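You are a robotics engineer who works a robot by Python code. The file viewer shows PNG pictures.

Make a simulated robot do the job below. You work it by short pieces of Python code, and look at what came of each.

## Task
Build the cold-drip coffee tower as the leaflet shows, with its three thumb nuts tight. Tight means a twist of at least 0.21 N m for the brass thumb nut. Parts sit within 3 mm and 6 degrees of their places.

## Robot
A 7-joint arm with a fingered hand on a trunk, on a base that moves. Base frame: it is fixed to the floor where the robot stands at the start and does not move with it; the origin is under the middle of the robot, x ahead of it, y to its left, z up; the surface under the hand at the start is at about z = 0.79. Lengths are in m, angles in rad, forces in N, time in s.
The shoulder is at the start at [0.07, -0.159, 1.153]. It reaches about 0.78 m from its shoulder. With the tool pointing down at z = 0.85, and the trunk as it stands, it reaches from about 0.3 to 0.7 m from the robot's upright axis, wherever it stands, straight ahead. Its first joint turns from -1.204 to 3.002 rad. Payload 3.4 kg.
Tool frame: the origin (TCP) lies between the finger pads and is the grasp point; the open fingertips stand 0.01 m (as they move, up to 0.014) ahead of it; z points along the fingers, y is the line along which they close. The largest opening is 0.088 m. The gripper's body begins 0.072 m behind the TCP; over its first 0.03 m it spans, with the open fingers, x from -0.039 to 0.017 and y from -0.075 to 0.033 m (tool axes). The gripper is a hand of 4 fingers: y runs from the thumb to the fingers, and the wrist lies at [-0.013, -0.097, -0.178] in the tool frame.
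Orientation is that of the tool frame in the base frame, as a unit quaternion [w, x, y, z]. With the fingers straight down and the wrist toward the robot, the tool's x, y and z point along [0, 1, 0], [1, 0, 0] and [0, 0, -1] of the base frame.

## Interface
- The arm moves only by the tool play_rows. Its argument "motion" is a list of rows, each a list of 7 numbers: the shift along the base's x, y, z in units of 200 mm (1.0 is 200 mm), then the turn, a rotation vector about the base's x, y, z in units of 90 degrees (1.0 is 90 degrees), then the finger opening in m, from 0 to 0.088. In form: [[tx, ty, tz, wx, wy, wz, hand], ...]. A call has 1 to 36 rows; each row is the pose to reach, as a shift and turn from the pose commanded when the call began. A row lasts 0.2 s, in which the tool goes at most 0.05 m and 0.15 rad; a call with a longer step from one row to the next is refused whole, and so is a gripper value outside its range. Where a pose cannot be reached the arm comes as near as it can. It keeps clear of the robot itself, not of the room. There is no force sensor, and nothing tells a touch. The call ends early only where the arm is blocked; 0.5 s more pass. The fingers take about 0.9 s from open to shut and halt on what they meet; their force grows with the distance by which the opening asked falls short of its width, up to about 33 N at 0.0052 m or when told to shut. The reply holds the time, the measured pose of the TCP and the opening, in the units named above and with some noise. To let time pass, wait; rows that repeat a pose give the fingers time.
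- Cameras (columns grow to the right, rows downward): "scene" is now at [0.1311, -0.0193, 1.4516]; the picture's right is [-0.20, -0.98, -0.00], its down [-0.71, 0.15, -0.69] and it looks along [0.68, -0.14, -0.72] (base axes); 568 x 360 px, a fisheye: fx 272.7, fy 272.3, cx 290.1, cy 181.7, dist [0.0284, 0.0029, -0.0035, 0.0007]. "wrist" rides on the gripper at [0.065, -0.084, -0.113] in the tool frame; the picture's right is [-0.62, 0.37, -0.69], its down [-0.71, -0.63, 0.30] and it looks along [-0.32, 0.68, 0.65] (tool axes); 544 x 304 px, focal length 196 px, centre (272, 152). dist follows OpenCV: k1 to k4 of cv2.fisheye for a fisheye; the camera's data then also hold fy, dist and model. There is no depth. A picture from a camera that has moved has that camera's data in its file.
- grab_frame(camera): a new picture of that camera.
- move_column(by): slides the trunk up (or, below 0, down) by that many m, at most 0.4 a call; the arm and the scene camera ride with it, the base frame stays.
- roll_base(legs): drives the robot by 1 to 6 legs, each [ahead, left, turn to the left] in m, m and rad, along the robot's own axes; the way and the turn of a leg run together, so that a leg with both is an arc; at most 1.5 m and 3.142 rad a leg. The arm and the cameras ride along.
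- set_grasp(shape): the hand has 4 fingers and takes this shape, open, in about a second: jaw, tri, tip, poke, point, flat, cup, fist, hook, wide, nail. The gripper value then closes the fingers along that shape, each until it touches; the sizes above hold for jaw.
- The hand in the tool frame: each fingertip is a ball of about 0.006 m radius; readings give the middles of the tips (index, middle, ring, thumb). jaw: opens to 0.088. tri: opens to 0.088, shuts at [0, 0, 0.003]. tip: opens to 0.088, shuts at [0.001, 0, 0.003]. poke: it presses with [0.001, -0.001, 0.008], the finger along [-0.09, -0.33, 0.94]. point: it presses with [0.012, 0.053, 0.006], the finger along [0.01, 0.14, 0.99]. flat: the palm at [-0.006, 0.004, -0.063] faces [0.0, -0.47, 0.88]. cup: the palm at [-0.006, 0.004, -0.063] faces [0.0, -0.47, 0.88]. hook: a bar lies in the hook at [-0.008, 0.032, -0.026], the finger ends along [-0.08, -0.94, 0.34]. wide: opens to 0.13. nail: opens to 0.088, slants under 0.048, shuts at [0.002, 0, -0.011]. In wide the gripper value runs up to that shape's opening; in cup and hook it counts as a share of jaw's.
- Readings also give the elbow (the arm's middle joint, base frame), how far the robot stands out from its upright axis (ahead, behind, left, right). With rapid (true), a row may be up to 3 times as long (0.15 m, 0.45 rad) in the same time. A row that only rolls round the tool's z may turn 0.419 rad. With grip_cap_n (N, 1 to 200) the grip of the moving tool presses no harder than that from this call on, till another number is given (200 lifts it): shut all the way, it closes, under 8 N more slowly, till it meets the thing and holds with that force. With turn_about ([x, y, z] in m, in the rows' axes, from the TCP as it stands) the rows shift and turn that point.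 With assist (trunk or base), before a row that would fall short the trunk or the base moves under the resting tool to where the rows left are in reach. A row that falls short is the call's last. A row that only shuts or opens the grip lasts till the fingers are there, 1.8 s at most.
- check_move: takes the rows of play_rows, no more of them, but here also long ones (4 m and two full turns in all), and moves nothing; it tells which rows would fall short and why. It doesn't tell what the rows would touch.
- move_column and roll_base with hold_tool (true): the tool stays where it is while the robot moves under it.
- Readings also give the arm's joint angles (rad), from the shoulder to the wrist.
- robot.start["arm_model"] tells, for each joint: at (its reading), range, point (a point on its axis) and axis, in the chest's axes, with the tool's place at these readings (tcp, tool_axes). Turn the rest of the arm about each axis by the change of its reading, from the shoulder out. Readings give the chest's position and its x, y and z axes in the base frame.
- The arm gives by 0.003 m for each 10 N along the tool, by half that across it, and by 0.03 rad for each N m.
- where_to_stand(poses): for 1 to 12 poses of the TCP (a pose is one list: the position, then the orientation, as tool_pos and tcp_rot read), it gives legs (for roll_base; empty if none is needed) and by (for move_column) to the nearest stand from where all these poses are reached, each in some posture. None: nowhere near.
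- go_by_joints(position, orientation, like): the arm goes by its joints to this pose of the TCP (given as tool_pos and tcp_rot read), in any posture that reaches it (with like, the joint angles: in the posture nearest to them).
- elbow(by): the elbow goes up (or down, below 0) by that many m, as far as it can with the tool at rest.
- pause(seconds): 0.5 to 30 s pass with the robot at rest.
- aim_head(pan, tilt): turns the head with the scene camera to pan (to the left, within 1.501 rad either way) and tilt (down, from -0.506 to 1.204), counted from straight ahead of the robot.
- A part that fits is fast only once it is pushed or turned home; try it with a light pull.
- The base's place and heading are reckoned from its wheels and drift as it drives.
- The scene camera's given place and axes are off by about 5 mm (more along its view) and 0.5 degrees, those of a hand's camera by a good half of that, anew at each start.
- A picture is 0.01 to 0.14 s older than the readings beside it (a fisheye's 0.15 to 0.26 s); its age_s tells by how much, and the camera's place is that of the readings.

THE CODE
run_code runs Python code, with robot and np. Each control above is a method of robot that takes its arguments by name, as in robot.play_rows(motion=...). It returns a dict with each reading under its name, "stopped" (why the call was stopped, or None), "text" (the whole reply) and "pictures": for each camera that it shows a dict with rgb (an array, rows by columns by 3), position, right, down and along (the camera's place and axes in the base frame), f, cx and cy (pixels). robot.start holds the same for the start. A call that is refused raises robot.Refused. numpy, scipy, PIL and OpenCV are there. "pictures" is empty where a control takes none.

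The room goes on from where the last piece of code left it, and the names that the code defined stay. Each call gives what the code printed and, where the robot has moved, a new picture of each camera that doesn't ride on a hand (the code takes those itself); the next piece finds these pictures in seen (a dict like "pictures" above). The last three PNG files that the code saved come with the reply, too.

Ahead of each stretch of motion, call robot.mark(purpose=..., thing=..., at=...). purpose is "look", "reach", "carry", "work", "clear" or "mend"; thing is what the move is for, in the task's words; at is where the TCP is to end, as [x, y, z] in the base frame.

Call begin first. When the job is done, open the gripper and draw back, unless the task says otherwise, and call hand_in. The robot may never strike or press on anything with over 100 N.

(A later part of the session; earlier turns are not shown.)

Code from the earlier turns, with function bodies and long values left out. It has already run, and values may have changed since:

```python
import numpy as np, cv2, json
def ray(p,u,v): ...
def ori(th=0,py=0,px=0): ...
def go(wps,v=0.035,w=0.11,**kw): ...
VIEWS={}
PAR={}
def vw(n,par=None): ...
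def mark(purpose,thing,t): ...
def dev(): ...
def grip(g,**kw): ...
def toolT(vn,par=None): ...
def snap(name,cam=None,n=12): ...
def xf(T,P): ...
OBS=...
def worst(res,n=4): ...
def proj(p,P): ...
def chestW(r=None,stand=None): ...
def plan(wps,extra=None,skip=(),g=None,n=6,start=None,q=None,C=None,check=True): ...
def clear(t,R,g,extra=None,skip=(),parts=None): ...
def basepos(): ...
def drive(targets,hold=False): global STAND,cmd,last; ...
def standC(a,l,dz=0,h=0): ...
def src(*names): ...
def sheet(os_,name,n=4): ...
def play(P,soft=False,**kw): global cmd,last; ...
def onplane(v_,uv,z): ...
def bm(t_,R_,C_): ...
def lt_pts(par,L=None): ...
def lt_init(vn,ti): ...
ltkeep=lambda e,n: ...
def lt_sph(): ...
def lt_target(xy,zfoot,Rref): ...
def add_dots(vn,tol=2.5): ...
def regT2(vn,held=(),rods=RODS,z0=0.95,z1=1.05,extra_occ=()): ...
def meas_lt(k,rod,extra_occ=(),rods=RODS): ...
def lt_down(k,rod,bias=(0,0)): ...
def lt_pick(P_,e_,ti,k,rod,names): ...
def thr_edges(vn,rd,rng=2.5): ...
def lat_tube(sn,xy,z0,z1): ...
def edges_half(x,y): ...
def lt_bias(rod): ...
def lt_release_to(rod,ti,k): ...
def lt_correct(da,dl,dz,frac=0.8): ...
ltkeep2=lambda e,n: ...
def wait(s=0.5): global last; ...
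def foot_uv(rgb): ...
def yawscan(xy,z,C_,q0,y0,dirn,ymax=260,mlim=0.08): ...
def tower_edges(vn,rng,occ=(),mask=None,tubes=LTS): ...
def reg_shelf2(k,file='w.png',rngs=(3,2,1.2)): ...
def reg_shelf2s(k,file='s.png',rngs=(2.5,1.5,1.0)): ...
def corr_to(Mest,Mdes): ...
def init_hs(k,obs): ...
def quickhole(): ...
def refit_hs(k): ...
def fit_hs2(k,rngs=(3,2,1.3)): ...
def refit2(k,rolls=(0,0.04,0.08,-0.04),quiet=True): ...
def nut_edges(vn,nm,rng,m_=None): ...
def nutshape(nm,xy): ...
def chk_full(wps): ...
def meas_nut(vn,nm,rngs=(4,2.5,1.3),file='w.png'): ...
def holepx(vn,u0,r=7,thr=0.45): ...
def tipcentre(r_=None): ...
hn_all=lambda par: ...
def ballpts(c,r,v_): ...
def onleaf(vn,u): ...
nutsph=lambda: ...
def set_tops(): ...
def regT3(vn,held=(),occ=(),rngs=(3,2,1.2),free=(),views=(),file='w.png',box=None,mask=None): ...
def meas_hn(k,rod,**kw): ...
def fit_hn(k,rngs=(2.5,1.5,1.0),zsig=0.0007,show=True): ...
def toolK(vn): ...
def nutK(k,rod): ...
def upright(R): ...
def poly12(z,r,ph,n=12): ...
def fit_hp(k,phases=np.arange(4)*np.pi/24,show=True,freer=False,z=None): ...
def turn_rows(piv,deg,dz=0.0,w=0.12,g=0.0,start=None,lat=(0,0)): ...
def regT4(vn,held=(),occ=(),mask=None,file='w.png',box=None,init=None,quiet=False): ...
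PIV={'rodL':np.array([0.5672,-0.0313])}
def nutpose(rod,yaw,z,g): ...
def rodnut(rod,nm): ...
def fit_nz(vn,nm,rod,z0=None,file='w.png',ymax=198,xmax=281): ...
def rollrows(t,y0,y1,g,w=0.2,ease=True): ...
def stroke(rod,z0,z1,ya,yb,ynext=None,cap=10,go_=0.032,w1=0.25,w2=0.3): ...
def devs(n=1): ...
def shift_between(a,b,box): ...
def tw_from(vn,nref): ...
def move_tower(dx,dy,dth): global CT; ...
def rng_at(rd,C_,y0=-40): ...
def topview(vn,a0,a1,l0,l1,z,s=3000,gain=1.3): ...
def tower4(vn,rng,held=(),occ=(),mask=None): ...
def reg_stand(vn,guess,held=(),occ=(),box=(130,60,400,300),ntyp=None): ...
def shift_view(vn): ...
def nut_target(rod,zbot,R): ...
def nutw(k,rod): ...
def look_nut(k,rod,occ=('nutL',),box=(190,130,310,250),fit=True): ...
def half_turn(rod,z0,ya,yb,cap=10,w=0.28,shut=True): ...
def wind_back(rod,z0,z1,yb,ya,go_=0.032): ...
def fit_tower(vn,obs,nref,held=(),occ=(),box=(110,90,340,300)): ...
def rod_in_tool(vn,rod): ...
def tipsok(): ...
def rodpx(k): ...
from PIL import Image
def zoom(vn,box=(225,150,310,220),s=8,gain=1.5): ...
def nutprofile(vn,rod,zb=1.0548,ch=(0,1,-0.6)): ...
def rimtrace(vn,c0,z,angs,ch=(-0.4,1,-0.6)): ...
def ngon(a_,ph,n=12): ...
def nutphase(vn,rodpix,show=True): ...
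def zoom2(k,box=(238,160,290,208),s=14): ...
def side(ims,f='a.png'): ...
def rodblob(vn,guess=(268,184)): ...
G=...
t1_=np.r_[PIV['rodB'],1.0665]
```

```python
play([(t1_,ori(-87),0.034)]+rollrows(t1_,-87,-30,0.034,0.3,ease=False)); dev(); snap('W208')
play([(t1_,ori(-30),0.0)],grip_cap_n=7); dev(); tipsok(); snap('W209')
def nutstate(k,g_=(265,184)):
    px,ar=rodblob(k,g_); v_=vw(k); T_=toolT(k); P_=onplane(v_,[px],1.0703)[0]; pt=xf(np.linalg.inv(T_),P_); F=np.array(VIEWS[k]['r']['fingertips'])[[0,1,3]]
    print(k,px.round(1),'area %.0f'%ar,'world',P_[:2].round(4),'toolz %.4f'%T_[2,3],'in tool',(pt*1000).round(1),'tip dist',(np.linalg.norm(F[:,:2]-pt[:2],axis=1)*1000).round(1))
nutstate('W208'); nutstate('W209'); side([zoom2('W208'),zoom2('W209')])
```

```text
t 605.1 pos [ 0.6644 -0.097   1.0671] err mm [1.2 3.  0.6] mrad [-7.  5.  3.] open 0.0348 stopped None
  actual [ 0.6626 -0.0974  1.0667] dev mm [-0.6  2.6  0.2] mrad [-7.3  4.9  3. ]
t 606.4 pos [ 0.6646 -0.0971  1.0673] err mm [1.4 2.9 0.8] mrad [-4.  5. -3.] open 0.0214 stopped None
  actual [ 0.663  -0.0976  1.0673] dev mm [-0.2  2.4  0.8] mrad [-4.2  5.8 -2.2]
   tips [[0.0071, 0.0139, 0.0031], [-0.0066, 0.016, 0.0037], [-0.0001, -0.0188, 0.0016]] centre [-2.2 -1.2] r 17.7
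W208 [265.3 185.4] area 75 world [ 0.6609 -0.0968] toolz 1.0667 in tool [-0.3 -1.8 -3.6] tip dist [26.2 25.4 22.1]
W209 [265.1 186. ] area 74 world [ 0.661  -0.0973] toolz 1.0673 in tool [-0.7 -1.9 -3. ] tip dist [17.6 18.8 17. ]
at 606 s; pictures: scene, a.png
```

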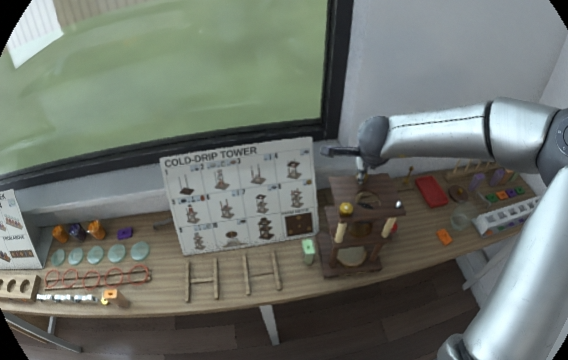

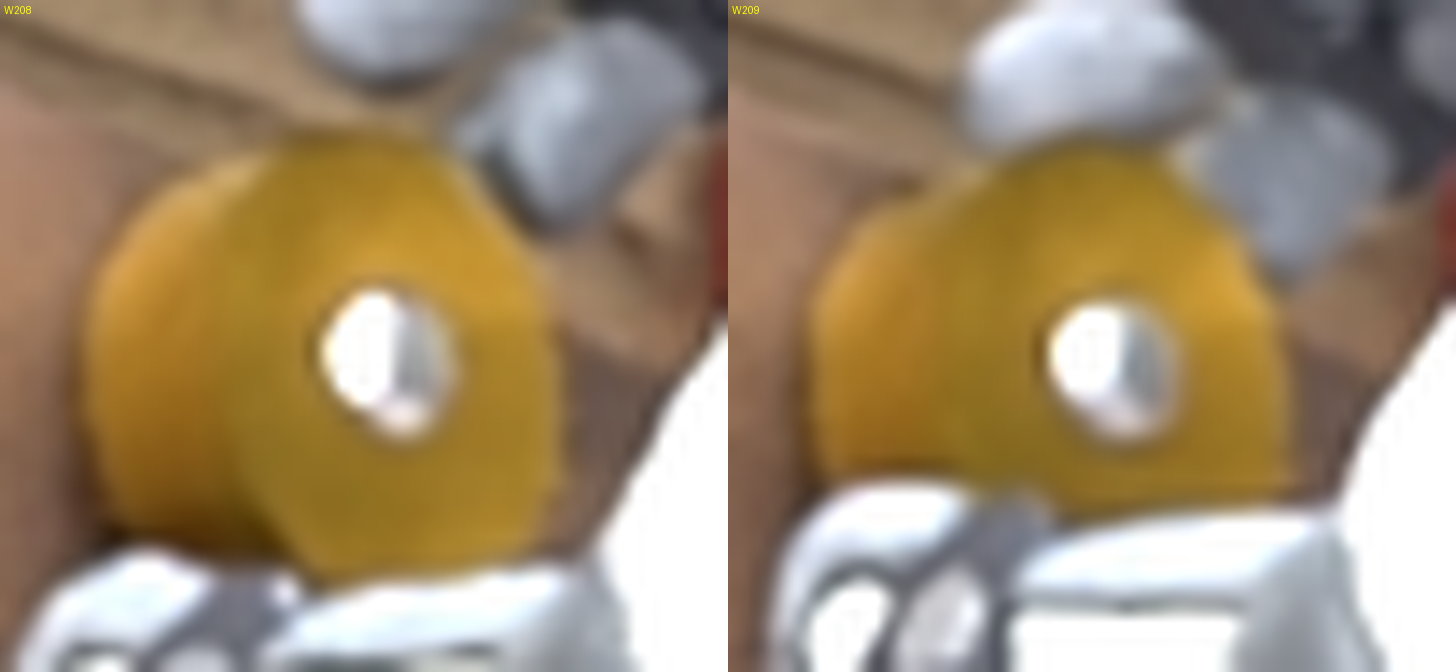

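```python
play([(t1_,ori(-30),0.0)],grip_cap_n=12); tipsok()
half_turn('rodB',1.0665,-30,-54,cap=12,w=0.15,shut=False); tipsok(); snap('W210'); nutstate('W210'); side([zoom2('W209'),zoom2('W210')])
```

```text
t 607.2 pos [ 0.6648 -0.0972  1.0672] err mm [1.6 2.8 0.7] mrad [-4.  5. -3.] open 0.0204 stopped None
   tips [[0.0075, 0.0134, 0.0036], [-0.0075, 0.0152, 0.003], [-0.0001, -0.0188, 0.0016]] centre [-1.9 -1.4] r 17.5
t 608.5 pos [ 0.6655 -0.097   1.0672] err mm [2.3 3.  0.7] mrad [3. 4. 7.] open 0.0189 stopped None
  actual [ 0.6648 -0.0974  1.0665] dev mm [1.6 2.6 0. ] mrad [2.1 1.8 6.7]
   twist of fingers 4.2 mm, arm 6.7 mrad [[0.007, 0.0101, 0.0034], [-0.0072, 0.016, 0.0043], [-0.0043, -0.0171, 0.0023]]
   tips [[0.007, 0.0101, 0.0034], [-0.0072, 0.016, 0.0043], [-0.0043, -0.0171, 0.0023]] centre [-5.8 -0.6] r 16.6
W210 [267.1 186.9] area 70 world [ 0.662  -0.0974] toolz 1.0665 in tool [-2.3 -1.7 -3.8] tip dist [15.  18.3 15.6]
at 608 s; pictures: scene, a.png
```

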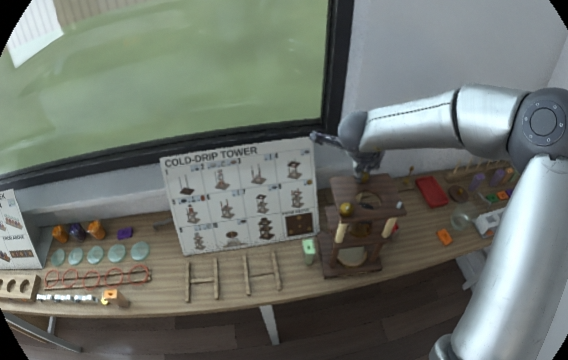

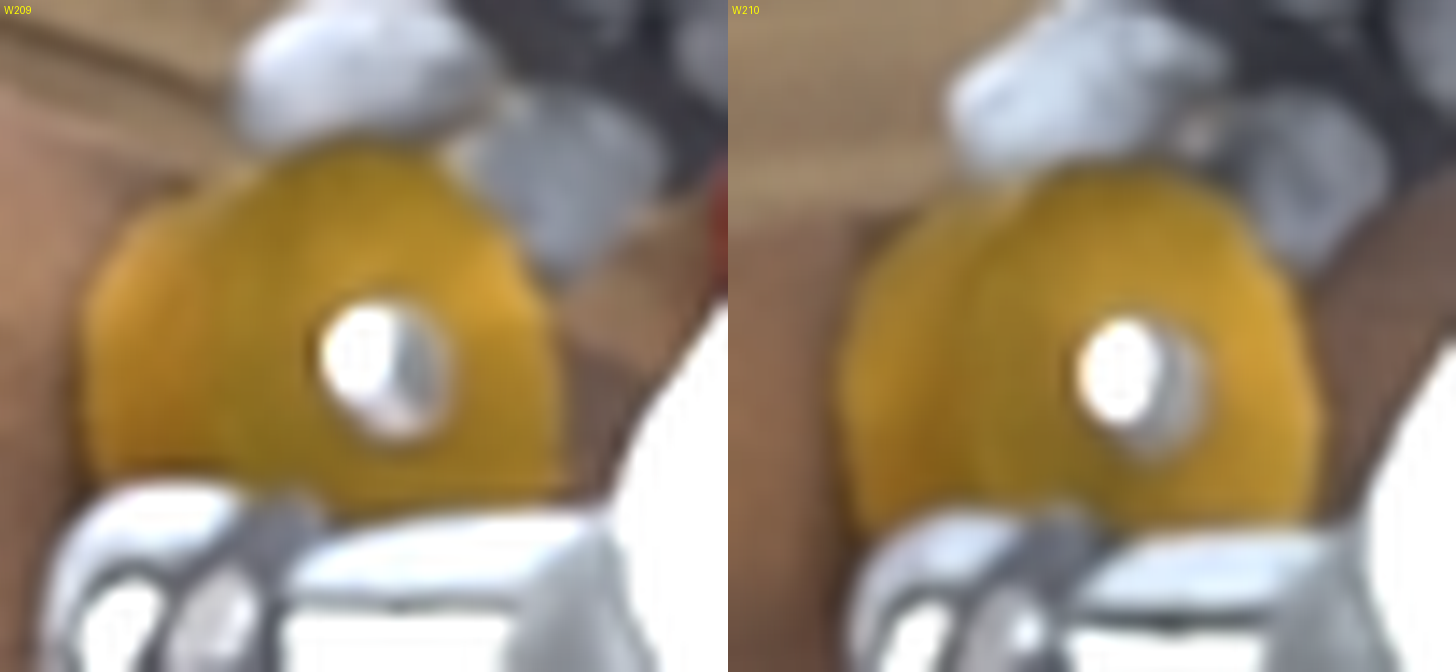

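```python
half_turn('rodB',1.0665,-54,-68,cap=16,w=0.12,shut=False); tipsok(); snap('W211'); nutstate('W211',(267,186)); side([zoom2('W210'),zoom2('W211')])
```

```text
t 609.8 pos [ 0.6662 -0.0977  1.0678] err mm [3.  2.3 1.3] mrad [-4. -1. 16.] open 0.0174 stopped None
  actual [ 0.6656 -0.0973  1.0669] dev mm [2.4 2.7 0.4] mrad [-3.2  0.2 15.8]
   twist of fingers 4.2 mm, arm 15.8 mrad [[0.008, 0.0095, 0.0025], [-0.0075, 0.017, 0.0036], [-0.004, -0.0178, 0.0021]]
   tips [[0.008, 0.0095, 0.0025], [-0.0075, 0.017, 0.0036], [-0.004, -0.0178, 0.0021]] centre [-6.4 -0.5] r 17.5
W211 [268.1 187.4] area 71 world [ 0.6619 -0.0978] toolz 1.0669 in tool [-3.6 -0.9 -3.4] tip dist [15.6 18.3 16.9]
at 610 s; pictures: scene, a.png
```

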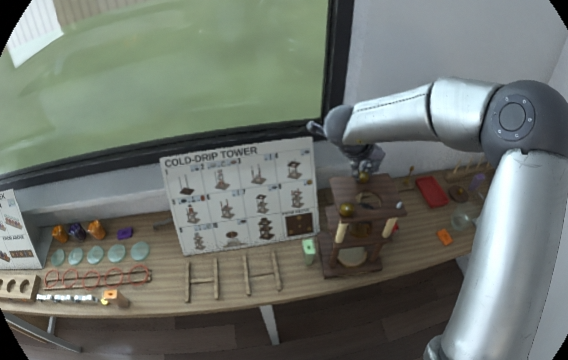

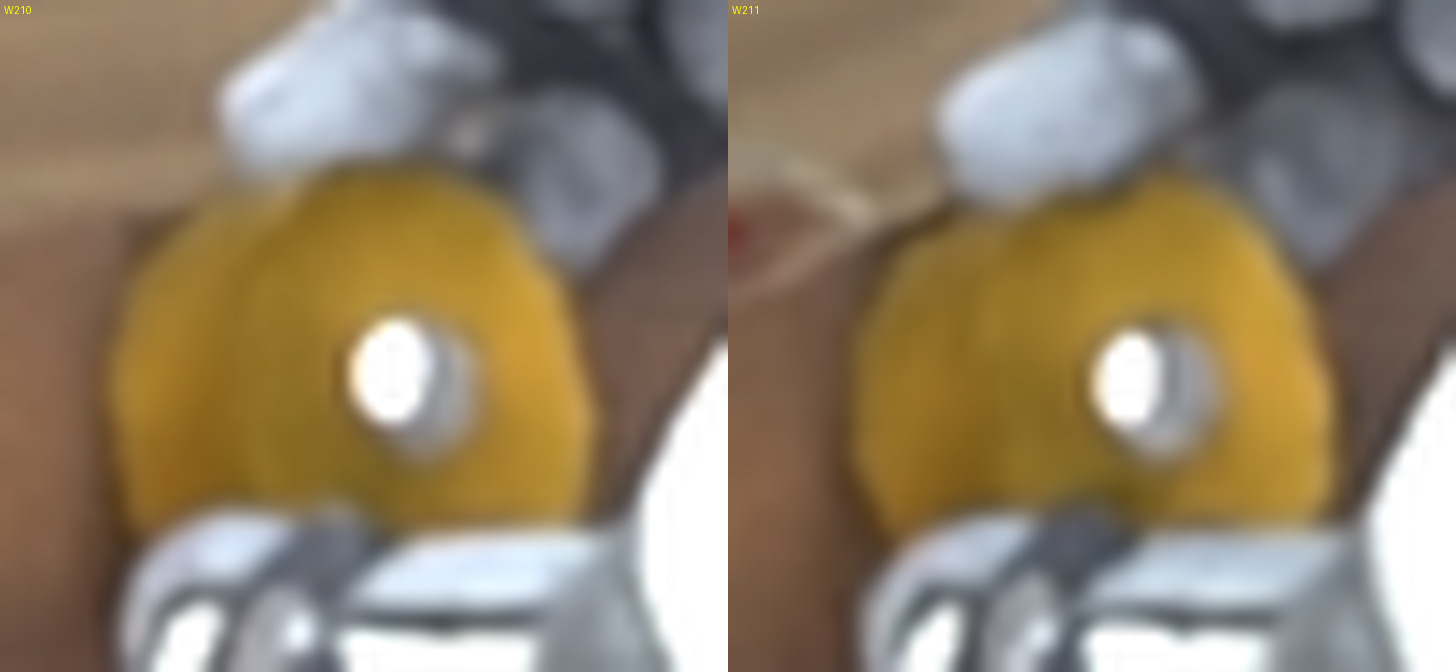

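```python
mark('clear','second brass thumb nut',np.r_[PIV['rodB'],1.10])
grip(0.038); dev(); snap('W212'); nutstate('W212',(265,185))
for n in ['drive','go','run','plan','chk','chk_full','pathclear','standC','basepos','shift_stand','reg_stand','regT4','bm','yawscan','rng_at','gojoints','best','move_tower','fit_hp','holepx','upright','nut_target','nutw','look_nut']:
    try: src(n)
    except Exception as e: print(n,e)
```

```text
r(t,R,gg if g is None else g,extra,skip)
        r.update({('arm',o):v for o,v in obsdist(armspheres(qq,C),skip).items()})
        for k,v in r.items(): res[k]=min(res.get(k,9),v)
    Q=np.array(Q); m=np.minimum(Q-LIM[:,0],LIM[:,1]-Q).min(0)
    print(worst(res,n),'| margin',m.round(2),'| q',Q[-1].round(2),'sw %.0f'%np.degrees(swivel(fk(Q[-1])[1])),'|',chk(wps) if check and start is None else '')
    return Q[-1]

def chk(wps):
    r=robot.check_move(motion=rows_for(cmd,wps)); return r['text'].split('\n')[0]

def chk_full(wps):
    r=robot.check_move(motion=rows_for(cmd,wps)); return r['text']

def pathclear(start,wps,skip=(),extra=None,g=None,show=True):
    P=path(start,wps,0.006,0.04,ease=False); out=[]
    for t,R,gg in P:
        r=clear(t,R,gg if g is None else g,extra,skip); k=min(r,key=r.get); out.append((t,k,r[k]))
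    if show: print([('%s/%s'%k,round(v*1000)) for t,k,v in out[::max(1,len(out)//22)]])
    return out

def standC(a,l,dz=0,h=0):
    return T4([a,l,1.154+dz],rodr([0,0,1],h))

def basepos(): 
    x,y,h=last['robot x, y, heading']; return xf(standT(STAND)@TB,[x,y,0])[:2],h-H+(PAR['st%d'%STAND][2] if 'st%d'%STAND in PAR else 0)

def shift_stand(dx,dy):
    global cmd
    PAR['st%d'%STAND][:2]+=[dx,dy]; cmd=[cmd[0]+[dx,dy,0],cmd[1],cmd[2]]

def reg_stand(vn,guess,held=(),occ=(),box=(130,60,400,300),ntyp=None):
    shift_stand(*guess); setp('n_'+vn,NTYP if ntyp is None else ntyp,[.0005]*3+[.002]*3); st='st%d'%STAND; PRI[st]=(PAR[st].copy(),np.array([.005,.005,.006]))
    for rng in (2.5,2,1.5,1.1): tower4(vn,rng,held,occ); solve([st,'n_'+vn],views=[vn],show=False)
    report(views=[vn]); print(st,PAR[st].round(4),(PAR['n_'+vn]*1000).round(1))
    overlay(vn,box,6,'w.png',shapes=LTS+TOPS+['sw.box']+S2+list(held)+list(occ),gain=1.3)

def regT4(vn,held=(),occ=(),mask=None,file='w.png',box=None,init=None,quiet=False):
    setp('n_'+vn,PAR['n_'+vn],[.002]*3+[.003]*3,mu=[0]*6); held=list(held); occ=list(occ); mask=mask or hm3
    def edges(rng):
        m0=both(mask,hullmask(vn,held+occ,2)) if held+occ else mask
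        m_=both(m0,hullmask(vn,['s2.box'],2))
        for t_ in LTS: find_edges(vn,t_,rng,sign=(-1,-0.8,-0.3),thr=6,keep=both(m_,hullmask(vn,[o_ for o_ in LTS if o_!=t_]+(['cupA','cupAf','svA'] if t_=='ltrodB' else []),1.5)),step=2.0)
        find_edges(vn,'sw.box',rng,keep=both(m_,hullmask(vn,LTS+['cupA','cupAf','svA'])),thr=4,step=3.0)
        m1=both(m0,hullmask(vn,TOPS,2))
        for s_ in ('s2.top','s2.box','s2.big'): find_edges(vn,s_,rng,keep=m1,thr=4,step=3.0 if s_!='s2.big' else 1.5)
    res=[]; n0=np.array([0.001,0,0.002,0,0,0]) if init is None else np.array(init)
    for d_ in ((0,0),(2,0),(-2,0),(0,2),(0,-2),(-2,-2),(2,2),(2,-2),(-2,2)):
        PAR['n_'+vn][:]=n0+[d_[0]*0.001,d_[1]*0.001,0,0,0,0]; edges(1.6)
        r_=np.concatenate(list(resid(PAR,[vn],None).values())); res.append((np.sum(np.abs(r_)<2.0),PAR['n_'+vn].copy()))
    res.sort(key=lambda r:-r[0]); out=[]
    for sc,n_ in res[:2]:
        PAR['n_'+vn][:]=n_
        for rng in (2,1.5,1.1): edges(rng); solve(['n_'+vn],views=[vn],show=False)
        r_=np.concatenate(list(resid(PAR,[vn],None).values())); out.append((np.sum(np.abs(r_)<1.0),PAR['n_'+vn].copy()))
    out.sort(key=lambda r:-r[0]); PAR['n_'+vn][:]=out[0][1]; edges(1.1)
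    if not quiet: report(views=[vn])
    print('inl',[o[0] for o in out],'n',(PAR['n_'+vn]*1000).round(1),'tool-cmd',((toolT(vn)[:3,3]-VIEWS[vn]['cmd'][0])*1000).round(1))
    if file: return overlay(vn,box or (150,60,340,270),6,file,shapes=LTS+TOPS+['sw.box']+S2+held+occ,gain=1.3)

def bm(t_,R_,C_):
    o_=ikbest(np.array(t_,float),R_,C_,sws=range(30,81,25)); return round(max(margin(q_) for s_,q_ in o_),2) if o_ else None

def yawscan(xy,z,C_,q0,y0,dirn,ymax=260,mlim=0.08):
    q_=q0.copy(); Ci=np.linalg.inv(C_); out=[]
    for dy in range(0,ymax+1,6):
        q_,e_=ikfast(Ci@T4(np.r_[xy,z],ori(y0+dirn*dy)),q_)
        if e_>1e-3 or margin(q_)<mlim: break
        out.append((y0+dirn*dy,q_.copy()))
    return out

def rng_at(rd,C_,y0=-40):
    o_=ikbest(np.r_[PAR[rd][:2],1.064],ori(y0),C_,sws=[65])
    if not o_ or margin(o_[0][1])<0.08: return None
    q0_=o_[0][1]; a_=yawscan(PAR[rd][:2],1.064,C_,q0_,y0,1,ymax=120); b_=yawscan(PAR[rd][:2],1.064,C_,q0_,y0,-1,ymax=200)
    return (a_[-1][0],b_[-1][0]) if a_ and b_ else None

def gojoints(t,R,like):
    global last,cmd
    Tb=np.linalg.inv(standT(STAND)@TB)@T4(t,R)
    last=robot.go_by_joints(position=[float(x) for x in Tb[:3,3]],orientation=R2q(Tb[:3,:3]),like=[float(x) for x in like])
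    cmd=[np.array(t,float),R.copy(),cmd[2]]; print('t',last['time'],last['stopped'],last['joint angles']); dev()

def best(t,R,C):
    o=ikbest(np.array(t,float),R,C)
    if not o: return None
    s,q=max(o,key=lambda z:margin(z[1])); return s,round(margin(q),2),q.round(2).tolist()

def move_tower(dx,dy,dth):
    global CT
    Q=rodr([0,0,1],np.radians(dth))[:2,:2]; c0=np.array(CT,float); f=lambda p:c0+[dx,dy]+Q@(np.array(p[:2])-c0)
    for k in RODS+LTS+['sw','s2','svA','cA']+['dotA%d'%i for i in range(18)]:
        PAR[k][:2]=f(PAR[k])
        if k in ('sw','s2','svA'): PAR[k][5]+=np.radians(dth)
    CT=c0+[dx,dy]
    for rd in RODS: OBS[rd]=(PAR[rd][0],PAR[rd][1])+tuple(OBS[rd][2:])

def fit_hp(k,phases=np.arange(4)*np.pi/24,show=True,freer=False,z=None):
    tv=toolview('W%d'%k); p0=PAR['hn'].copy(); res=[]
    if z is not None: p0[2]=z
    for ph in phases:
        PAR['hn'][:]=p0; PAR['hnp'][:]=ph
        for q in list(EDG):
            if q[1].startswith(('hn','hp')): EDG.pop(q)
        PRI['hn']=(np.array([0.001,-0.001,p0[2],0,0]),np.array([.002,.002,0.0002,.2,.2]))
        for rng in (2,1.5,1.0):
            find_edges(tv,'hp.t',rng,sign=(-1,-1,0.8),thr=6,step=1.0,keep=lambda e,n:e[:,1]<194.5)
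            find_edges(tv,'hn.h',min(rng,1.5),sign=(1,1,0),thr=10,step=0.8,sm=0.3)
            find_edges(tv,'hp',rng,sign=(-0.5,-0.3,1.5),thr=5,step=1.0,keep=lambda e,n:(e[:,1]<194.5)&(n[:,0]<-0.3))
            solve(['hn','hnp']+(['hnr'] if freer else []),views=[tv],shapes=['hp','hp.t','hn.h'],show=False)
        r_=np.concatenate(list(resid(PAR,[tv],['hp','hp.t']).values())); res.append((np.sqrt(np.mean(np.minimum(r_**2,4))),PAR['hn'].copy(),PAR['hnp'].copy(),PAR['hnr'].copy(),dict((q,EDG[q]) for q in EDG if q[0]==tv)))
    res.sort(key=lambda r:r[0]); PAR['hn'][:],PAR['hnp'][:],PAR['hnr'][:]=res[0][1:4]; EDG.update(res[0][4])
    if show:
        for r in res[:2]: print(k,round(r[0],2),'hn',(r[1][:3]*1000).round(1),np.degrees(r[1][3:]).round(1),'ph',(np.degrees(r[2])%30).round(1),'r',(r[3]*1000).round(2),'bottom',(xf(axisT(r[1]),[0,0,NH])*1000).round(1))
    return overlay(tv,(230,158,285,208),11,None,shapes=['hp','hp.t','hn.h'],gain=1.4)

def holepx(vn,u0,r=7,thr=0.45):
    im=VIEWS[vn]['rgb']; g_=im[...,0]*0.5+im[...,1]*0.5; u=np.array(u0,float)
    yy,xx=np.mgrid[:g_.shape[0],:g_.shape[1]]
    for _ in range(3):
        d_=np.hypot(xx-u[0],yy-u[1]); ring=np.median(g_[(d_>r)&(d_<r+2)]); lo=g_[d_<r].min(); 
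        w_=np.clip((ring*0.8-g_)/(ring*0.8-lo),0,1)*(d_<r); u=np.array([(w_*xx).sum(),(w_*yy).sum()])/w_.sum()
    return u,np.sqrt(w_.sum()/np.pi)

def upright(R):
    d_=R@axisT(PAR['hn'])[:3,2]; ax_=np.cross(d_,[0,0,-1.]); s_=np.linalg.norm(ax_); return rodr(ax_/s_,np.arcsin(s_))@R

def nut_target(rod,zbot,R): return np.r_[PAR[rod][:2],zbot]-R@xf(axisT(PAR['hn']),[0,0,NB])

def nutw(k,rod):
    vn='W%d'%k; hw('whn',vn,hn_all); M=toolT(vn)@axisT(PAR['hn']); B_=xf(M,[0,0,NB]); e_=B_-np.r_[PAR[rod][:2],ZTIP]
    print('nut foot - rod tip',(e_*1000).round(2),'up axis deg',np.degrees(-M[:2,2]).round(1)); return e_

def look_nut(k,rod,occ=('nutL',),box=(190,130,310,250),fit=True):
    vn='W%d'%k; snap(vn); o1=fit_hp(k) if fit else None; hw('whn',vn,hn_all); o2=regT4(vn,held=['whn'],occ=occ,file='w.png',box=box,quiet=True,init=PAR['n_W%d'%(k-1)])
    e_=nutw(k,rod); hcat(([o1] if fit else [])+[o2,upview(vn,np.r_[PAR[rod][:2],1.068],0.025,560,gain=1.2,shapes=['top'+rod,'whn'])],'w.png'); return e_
at 611 s; pictures: scene
```

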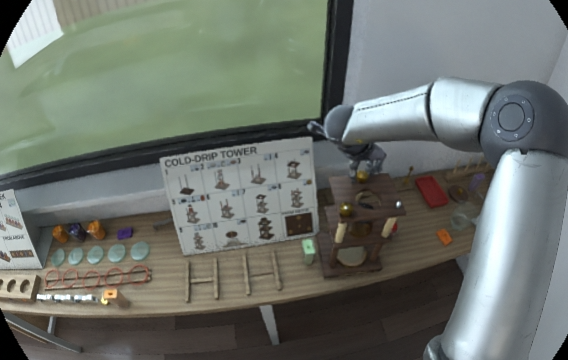

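```python
dev(); nutstate('W212',(265,185))
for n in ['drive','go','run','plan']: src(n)
for k in OBS: print(k,np.round(OBS[k],3).tolist())
```

```text
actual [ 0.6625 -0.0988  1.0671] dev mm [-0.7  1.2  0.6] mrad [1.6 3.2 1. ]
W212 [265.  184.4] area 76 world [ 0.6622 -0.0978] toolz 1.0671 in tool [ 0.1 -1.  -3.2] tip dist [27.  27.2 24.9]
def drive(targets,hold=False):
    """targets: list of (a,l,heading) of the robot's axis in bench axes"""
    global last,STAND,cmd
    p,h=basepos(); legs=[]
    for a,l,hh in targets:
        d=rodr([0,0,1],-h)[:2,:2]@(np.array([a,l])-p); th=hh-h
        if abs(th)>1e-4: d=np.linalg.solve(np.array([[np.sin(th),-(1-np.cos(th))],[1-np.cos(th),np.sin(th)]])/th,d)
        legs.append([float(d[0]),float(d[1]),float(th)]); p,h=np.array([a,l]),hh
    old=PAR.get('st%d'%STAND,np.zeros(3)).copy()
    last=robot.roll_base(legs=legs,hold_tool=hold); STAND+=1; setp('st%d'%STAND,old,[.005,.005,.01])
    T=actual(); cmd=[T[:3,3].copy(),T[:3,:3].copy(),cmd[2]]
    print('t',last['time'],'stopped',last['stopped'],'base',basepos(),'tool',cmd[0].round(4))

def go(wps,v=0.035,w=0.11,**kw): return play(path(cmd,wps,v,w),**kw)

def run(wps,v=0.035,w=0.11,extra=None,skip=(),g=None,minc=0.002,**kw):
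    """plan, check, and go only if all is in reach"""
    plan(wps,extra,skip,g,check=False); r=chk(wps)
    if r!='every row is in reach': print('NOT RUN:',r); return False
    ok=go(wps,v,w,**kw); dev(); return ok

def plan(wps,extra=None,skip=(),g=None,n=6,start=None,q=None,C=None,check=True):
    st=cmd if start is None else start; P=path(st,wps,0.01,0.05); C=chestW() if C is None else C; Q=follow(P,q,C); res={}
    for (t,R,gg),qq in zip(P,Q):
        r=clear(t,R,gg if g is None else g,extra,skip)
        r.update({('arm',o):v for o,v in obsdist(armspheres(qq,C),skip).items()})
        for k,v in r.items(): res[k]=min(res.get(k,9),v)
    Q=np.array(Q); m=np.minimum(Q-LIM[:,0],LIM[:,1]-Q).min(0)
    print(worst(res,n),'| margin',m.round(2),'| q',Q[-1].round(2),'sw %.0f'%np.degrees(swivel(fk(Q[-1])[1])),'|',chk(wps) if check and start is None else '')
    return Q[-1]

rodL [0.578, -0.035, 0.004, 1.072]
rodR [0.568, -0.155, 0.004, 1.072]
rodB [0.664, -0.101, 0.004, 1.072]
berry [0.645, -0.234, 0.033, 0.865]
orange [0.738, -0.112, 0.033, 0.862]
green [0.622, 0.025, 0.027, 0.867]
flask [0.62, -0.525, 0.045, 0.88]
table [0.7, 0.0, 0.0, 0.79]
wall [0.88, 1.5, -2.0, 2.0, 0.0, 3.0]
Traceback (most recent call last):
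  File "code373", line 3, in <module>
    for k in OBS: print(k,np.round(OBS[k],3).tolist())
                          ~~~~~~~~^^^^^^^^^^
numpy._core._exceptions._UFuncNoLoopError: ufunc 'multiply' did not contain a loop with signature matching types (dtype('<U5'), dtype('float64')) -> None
at 611 s; pictures: none, as the robot has not moved
```

```python
for k in OBS: print(k,OBS[k] if not isinstance(OBS[k][0],(float,np.floating)) else np.round(OBS[k],3).tolist() if all(not isinstance(x,str) for x in OBS[k]) else OBS[k])
print(chestW().round(3), basepos())
N3=np.array([0.565,0.642])
import time as _t; t_0=_t.time()
for a_,l_,h_ in [(0.07,0.30,0),(0.07,0.36,0),(0.10,0.30,0),(0.12,0.30,0),(0.10,0.36,0),(0.12,0.36,0),(0.07,0.42,0),(0.10,0.42,0),(0.07,0.28,0.2),(0.07,0.34,0.2),(0.10,0.36,-0.2),(0.12,0.42,-0.2)]:
    C_=standC(a_,l_,0.052,h_); print((a_,l_,h_),'R range',rng_at('rodR',C_),'nut3',[bm(np.r_[N3,0.801],ori(y_),C_) for y_ in (-10,20,50,80)])
print(_t.time()-t_0)
```

```text
rodL [0.578, -0.035, 0.004, 1.072]
rodR [0.568, -0.155, 0.004, 1.072]
rodB [0.664, -0.101, 0.004, 1.072]
berry [0.645, -0.234, 0.033, 0.865]
orange [0.738, -0.112, 0.033, 0.862]
green [0.622, 0.025, 0.027, 0.867]
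flask [0.62, -0.525, 0.045, 0.88]
table [0.7, 0.0, 0.0, 0.79]
wall [0.88, 1.5, -2.0, 2.0, 0.0, 3.0]
leaflet ('wedge',)
board [0.535, 0.68, -0.178, -0.007, 0.78, 0.816]
car [0.599, -0.092, 0.03, 0.905]
oblock [0.541, 0.571, 0.561, 0.609, 0.78, 0.862]
handle [0.805, 0.83, 0.415, 0.5, 0.78, 0.815]
sill [0.847, 1.0, -0.19, 1.5, 0.9, 0.93]
valve [0.833, -0.4, 0.008, 0.89]
mold [0.53, 0.625, -1.0, -0.585, 0.78, 0.86]
spB [0.659, -0.092, 0.008, 0.937]
spL [0.57, -0.032, 0.008, 0.937]
spR [0.57, -0.152, 0.008, 0.937]
shelfA [0.549, 0.674, -0.168, -0.017, 0.934, 0.943]
cupA [0.598, -0.092, 0.029, 1.003]
ltrodB [0.659, -0.092, 0.009, 1.043]
ltrodL [0.57, -0.032, 0.009, 1.043]
ltrodR [0.57, -0.152, 0.009, 1.043]
shelfB [0.549, 0.674, -0.168, -0.017, 1.043, 1.052]
nutL [0.57, -0.032, 0.014, 1.068]
ringrack [0.605, 0.68, 0.492, 0.95, 0.78, 0.803]
clips [0.53, 0.59, 0.672, 0.85, 0.78, 0.81]
glids [0.69, 0.765, 0.505, 0.95, 0.78, 0.805]
[[ 1.000e+00 -9.000e-03  1.000e-03  1.260e-01]
 [ 9.000e-03  1.000e+00 -1.000e-03  1.640e-01]
 [-1.000e-03  1.000e-03  1.000e+00  1.206e+00]
 [ 0.000e+00  0.000e+00  0.000e+00  1.000e+00]] (array([0.1252818 , 0.16348003]), np.float64(0.011404013989499029))
(0.07, 0.3, 0) R range (-34, -154) nut3 [None, None, None, None]
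(0.07, 0.36, 0) R range (-22, -136) nut3 [None, -0.14, -0.02, None]
(0.1, 0.3, 0) R range None nut3 [None, None, None, None]
(0.12, 0.3, 0) R range None nut3 [None, None, -0.28, None]
(0.1, 0.36, 0) R range None nut3 [None, -0.06, 0.07, -0.0]
(0.12, 0.36, 0) R range None nut3 [-0.31, -0.03, 0.1, 0.08]
(0.07, 0.42, 0) R range (-28, -118) nut3 [-0.04, 0.17, 0.27, 0.21]
(0.1, 0.42, 0) R range None nut3 [0.01, 0.2, 0.31, 0.3]
(0.07, 0.28, 0.2) R range None nut3 [None, None, None, None]
(0.07, 0.34, 0.2) R range None nut3 [None, 0.12, 0.24, 0.16]
(0.1, 0.36, -0.2) R range (-22, -142) nut3 [None, -0.55, -0.3, None]
(0.12, 0.42, -0.2) R range (26, -130) nut3 [-0.25, -0.04, 0.07, 0.03]
2.7307777404785156
at 611 s; pictures: none, as the robot has not moved
```

```python
res_=[]
for h_ in (-0.6,-0.45,-0.3,-0.15,0,0.15):
    for a_ in (0.05,0.09,0.13):
        for l_ in (0.30,0.36,0.42,0.48,0.54):
            C_=standC(a_,l_,0.052,h_); m3=[bm(np.r_[N3,0.801],ori(y_),C_) for y_ in (20,50)]; m3=[-1 if m is None else m for m in m3]
            if max(m3)<0.08: continue
            r_=rng_at('rodR',C_,-80)
            if r_: res_.append((r_[0]-r_[1],(a_,l_,h_),r_,m3))
for r in sorted(res_,key=lambda r:-r[0])[:14]: print(r)
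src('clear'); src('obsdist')
```

```text
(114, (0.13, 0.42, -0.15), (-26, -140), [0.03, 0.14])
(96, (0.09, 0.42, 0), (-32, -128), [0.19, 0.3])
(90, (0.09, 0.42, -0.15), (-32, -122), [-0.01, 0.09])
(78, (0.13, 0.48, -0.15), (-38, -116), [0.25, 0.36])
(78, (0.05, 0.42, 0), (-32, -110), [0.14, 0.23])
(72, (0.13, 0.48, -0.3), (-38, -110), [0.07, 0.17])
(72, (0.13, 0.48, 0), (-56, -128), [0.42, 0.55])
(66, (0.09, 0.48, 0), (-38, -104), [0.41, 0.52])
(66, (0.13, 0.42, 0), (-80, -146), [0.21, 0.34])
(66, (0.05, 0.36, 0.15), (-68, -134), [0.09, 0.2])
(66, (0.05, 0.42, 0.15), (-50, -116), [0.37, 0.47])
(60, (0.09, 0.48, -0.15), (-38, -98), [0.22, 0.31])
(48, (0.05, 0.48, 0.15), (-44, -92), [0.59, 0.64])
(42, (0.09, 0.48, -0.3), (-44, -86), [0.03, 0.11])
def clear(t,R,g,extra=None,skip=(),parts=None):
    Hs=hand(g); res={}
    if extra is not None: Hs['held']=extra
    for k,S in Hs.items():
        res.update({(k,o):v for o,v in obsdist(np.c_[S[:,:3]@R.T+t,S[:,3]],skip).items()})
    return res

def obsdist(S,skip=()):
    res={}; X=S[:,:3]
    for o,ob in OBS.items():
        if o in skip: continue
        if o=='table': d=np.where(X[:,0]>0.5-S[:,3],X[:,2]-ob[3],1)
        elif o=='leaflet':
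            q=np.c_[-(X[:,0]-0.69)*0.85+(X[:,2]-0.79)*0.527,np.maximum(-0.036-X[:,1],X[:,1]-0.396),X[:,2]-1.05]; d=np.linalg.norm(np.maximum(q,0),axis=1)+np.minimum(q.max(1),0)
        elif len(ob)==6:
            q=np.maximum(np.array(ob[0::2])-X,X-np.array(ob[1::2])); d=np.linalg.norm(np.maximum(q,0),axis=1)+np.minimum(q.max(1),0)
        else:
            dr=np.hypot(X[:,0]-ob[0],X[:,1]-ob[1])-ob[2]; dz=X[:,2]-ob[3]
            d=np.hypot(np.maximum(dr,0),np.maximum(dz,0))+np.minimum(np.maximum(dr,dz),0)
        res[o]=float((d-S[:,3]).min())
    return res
at 611 s; pictures: none, as the robot has not moved
```

```python
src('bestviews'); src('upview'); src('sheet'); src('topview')
for y_ in range(-40,101,10):
    r_=clear(np.r_[N3,0.8014],ori(y_),0.041,skip=('table',)); print(y_,worst(r_,3),bm(np.r_[N3,0.801],ori(y_),standC(0.09,0.46,0.052,0)))
```

```text
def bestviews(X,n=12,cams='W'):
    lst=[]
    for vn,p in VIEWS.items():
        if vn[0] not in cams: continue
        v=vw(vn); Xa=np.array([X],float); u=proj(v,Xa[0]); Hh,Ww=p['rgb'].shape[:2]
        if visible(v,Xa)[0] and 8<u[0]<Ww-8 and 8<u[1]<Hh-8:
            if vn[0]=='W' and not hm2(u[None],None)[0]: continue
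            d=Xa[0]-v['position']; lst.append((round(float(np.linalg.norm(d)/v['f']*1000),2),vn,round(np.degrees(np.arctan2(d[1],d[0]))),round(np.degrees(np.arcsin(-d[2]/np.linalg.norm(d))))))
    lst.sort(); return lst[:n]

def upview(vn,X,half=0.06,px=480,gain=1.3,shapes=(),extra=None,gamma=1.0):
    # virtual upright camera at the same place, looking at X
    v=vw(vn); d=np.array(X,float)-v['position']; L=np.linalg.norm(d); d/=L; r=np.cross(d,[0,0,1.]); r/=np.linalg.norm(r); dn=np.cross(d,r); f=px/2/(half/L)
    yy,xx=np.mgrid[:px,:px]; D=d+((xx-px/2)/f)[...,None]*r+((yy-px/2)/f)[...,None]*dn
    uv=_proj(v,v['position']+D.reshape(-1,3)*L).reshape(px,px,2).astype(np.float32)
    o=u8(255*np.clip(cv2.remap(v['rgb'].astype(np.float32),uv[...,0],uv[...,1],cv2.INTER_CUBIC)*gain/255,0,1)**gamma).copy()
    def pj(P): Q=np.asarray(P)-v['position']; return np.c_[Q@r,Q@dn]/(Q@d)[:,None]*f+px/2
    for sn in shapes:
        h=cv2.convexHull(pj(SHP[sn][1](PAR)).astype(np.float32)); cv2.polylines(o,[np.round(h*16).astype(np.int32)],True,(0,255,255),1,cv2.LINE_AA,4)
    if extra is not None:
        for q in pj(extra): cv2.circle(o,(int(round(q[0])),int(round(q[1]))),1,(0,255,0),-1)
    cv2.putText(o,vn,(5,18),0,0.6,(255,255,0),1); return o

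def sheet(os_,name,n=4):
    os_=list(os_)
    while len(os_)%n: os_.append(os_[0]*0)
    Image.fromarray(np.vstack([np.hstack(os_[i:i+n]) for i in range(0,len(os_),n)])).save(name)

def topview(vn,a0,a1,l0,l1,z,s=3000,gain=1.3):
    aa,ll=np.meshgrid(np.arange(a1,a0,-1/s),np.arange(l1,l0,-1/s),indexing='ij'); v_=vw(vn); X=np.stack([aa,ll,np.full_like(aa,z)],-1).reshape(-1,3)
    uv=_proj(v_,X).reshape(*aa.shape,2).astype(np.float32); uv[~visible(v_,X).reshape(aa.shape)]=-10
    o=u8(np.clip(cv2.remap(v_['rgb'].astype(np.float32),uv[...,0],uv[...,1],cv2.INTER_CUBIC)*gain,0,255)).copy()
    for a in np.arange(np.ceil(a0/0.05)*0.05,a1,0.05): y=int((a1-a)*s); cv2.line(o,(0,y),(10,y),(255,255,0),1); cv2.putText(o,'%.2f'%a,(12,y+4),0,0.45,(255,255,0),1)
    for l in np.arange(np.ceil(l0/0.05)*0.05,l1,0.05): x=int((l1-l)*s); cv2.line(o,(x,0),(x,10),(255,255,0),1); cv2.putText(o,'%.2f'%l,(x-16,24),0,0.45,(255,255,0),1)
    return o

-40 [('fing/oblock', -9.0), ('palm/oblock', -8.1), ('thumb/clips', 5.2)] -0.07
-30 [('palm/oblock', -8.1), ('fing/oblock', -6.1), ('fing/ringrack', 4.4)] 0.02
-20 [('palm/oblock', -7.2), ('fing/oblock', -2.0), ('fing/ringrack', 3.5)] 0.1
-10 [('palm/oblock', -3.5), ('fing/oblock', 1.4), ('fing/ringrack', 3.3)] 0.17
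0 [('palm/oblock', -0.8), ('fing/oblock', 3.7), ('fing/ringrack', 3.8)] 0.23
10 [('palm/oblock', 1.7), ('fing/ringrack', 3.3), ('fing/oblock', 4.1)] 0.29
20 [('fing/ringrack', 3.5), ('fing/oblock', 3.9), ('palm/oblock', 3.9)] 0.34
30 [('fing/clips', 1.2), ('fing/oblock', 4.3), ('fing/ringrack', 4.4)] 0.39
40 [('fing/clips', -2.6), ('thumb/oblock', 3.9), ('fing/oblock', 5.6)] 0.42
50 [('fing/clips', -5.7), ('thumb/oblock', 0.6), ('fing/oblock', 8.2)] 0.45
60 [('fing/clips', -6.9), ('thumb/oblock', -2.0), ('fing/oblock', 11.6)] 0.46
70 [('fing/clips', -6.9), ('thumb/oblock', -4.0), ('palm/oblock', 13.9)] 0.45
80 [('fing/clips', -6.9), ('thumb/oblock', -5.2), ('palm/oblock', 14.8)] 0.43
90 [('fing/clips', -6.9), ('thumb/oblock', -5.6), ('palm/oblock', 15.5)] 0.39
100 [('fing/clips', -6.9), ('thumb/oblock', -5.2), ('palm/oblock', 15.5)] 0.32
at 611 s; pictures: none, as the robot has not moved
```

```python
for k in ('nutL',): OBS[k]=(PAR['rodL'][0],PAR['rodL'][1],0.014,1.068)
OBS['nutB']=(PAR['rodB'][0],PAR['rodB'][1],0.014,1.068)
p0_,h0_=basepos(); ST3=np.array([0.09,0.47]); d_=ST3-p0_
tpre=np.r_[N3-d_+np.array([0.0,-0.01]),0.96]
wps=[(np.r_[PIV['rodB'],1.090],ori(-68),0.04),(np.array([0.655,-0.07,1.118]),ori(-58),0.041),(np.array([0.62,0.12,1.10]),ori(-15),0.041),(tpre,ori(18),0.041)]
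plan(wps,skip=('rodB','nutB'))
```

```text
[('thumb/shelfB', 11.0), ('fing/shelfB', 11.0), ('thumb/ltrodB', 21.1), ('fing/ltrodB', 30.7), ('thumb/nutL', 55.7), ('thumb/rodL', 60.4)] | margin [0.27 0.16 1.83 0.51 0.99 0.92 1.55] | q [ 2.2  -0.24  0.72  1.68  1.32  0.56 -1.31] sw 26 | every row is in reach
at 611 s; pictures: scene
```

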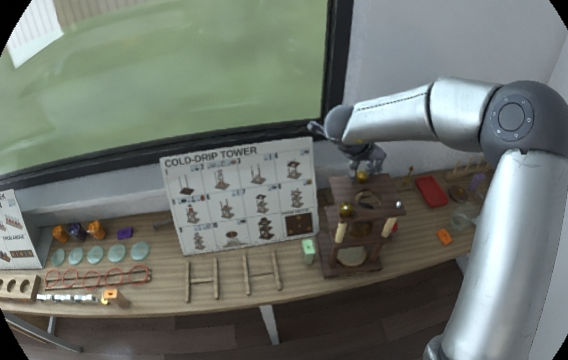

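```python
mark('reach','third brass thumb nut',tpre)
go(wps,v=0.04,w=0.13); dev()
mark('reach','third brass thumb nut',tpre+np.r_[d_,0])
drive([(ST3[0],ST3[1],h0_)]); snap('W213'); snap('S213')
Image.fromarray(np.clip(VIEWS['W213']['rgb']*1.2,0,255).astype(np.uint8)).resize((1632,912),Image.LANCZOS).save('a.png')
sheet([topview(k,0.50,0.70,0.52,0.74,0.803,s=3500) for k in ('W213','S213')],'b.png',2)
```

```text
t 615.7 pos [0.5978 0.3264 0.9621] err mm [-2.5  0.9  2.1] mrad [-2.  1.  4.] open 0.0402 stopped None
  actual [0.5976 0.327  0.962 ] dev mm [-2.6  1.5  2. ] mrad [-0.3  1.6  3.2]
t 617.9 stopped None base (array([0.09024106, 0.47657558]), np.float64(0.003404013989499021)) tool [0.5644 0.6332 0.9625]
at 618 s; pictures: scene, a.png, b.png
```

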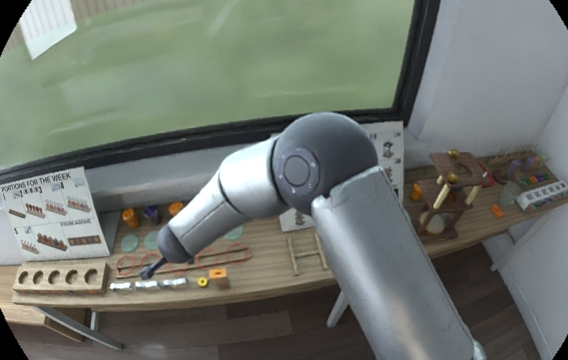

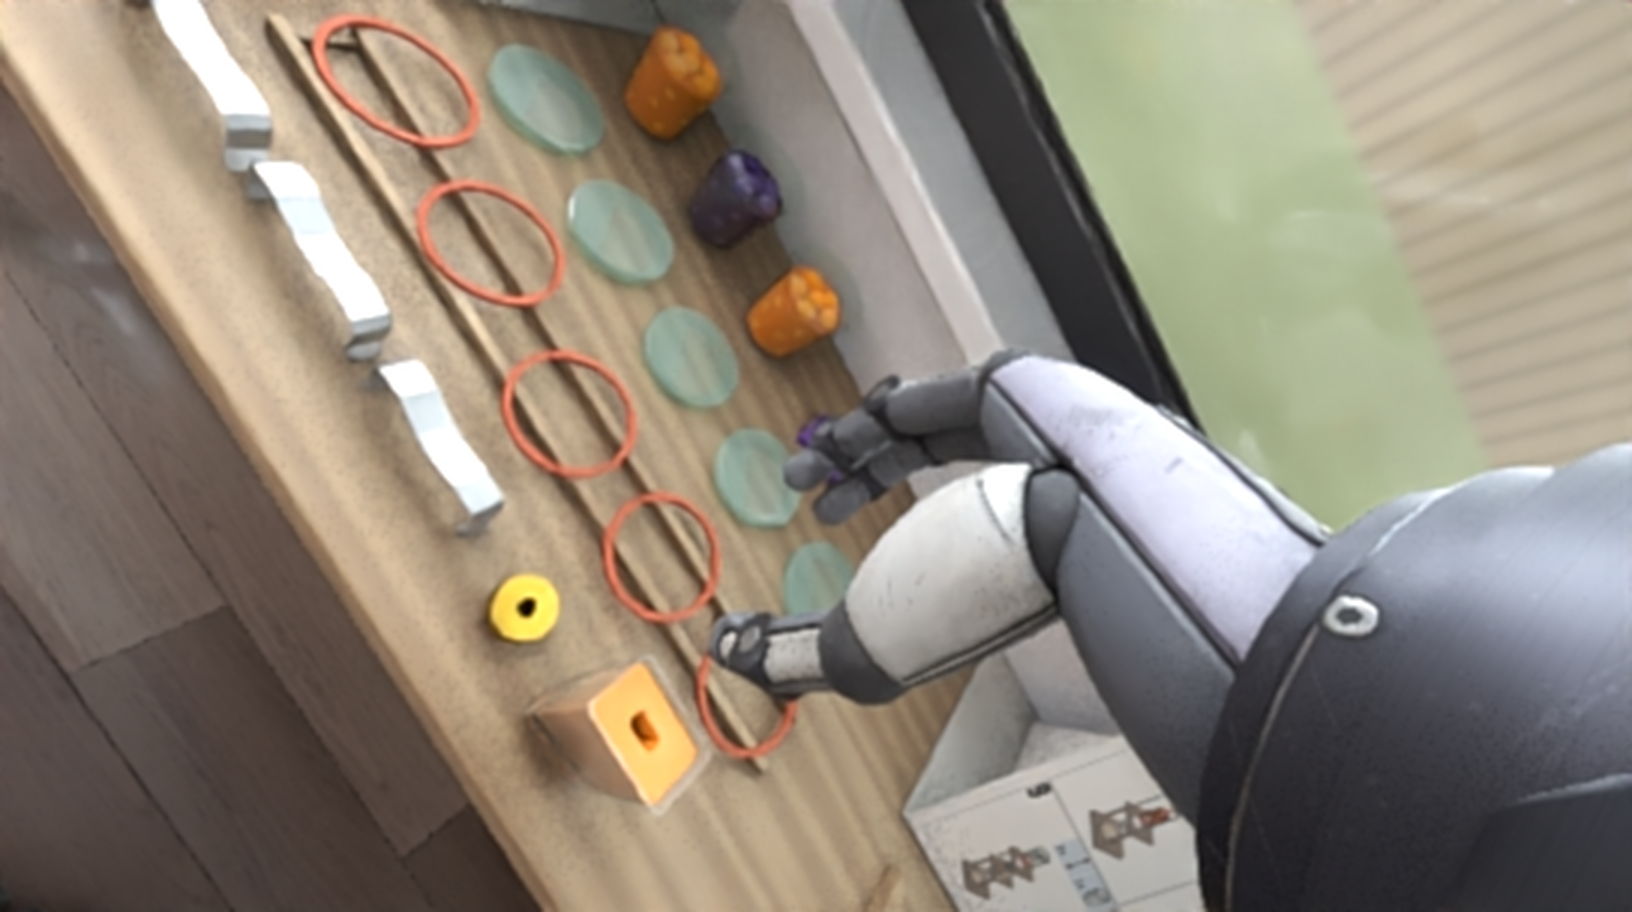

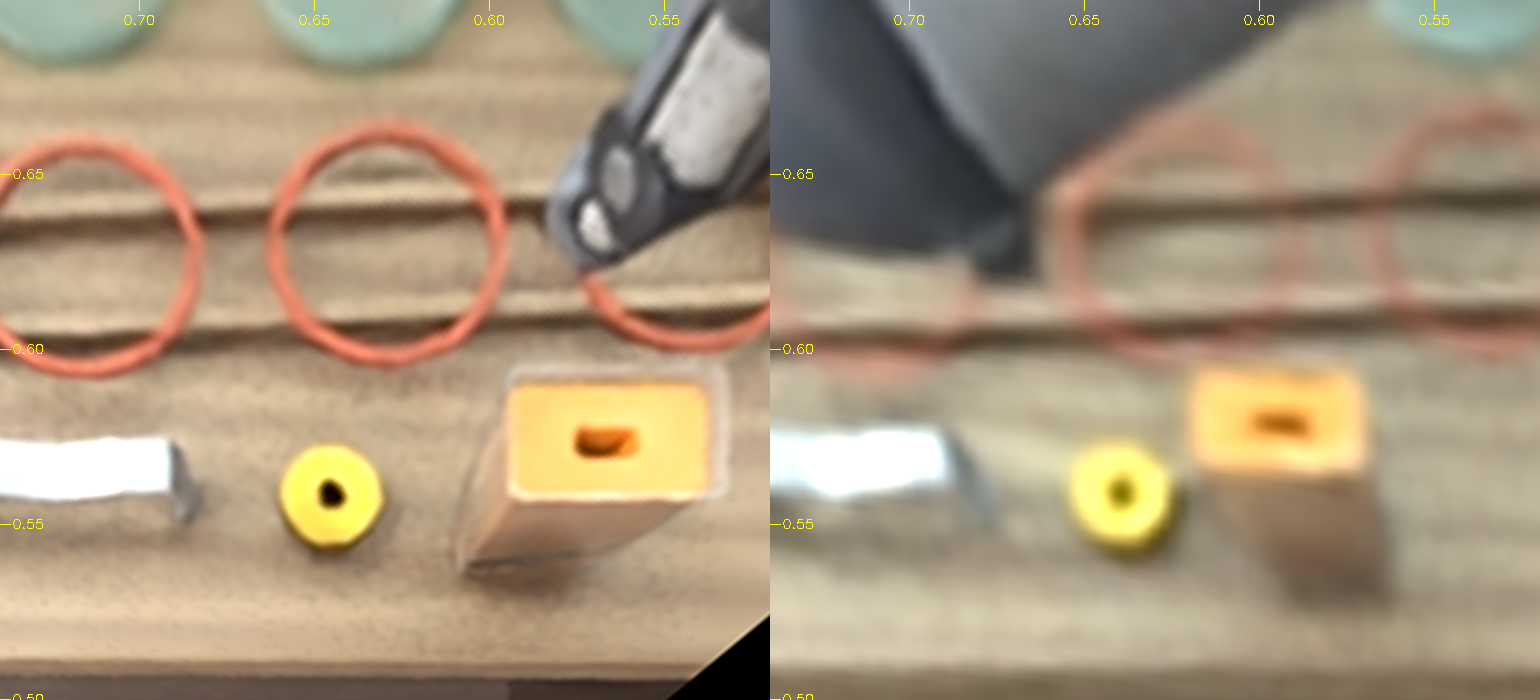

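```python
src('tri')
vW=vw('W213'); vS=vw('S213')
def tv2px(vn,x,y,a1=0.70,l1=0.74,s=3500,z=0.803): return proj(vw(vn),np.array([a1-y/s,l1-x/s,z]))
def tri2(obs):
    A=np.zeros((3,3)); b=np.zeros(3)
    for v_,u in obs:
        d=np.array(ray(v_,*u)); d/=np.linalg.norm(d); M_=np.eye(3)-np.outer(d,d); A+=M_; b+=M_@v_['position']
    return np.linalg.solve(A,b)
for nm,(w_,s_) in dict(nut=((332,493),(352,491)),c1=((510,385),(422,372)),c2=((708,385),(592,372)),c3=((708,497),(594,472)),c4=((510,497),(424,472)),hole=((605,441),(510,423))).items():
    print(nm,tri2([(vW,tv2px('W213',*w_)),(vS,tv2px('S213',*s_))]).round(4))
u_,r_=holepx('W213',(175.3,202.3),r=5); print(u_,r_,onplane(vW,[u_],0.8044), vW['position'])
for z_ in (0.85,0.855,0.86): print(z_,onplane(vW,[tv2px('W213',*q) for q in [(507,368),(728,365),(728,497),(510,500)]],z_).round(4).tolist())
print('foot',onplane(vW,[tv2px('W213',460,568),tv2px('W213',462,500),tv2px('W213',610,552)],0.7902).round(4)); print('clip',onplane(vW,[tv2px('W213',197,490),tv2px('W213',185,520)],0.7902).round(4),onplane(vW,[tv2px('W213',172,440)],0.81).round(4))
```

```text
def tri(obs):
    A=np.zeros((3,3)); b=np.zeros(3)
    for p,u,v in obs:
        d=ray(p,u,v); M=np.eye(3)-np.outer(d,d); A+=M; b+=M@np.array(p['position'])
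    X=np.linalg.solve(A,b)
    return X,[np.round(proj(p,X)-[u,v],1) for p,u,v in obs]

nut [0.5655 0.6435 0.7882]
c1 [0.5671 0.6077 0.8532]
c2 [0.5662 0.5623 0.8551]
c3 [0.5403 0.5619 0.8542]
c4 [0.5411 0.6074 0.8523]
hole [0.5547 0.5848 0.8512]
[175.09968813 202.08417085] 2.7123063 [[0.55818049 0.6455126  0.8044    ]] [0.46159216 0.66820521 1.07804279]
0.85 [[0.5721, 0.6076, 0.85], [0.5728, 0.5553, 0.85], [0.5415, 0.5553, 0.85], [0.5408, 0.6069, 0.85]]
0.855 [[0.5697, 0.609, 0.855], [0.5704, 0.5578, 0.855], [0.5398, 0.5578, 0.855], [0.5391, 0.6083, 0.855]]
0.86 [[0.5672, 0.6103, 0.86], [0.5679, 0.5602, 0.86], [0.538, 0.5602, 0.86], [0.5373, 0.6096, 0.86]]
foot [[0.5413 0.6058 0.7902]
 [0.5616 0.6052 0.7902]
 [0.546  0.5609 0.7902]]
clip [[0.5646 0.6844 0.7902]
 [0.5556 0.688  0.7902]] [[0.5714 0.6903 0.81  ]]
at 618 s; pictures: none, as the robot has not moved
```

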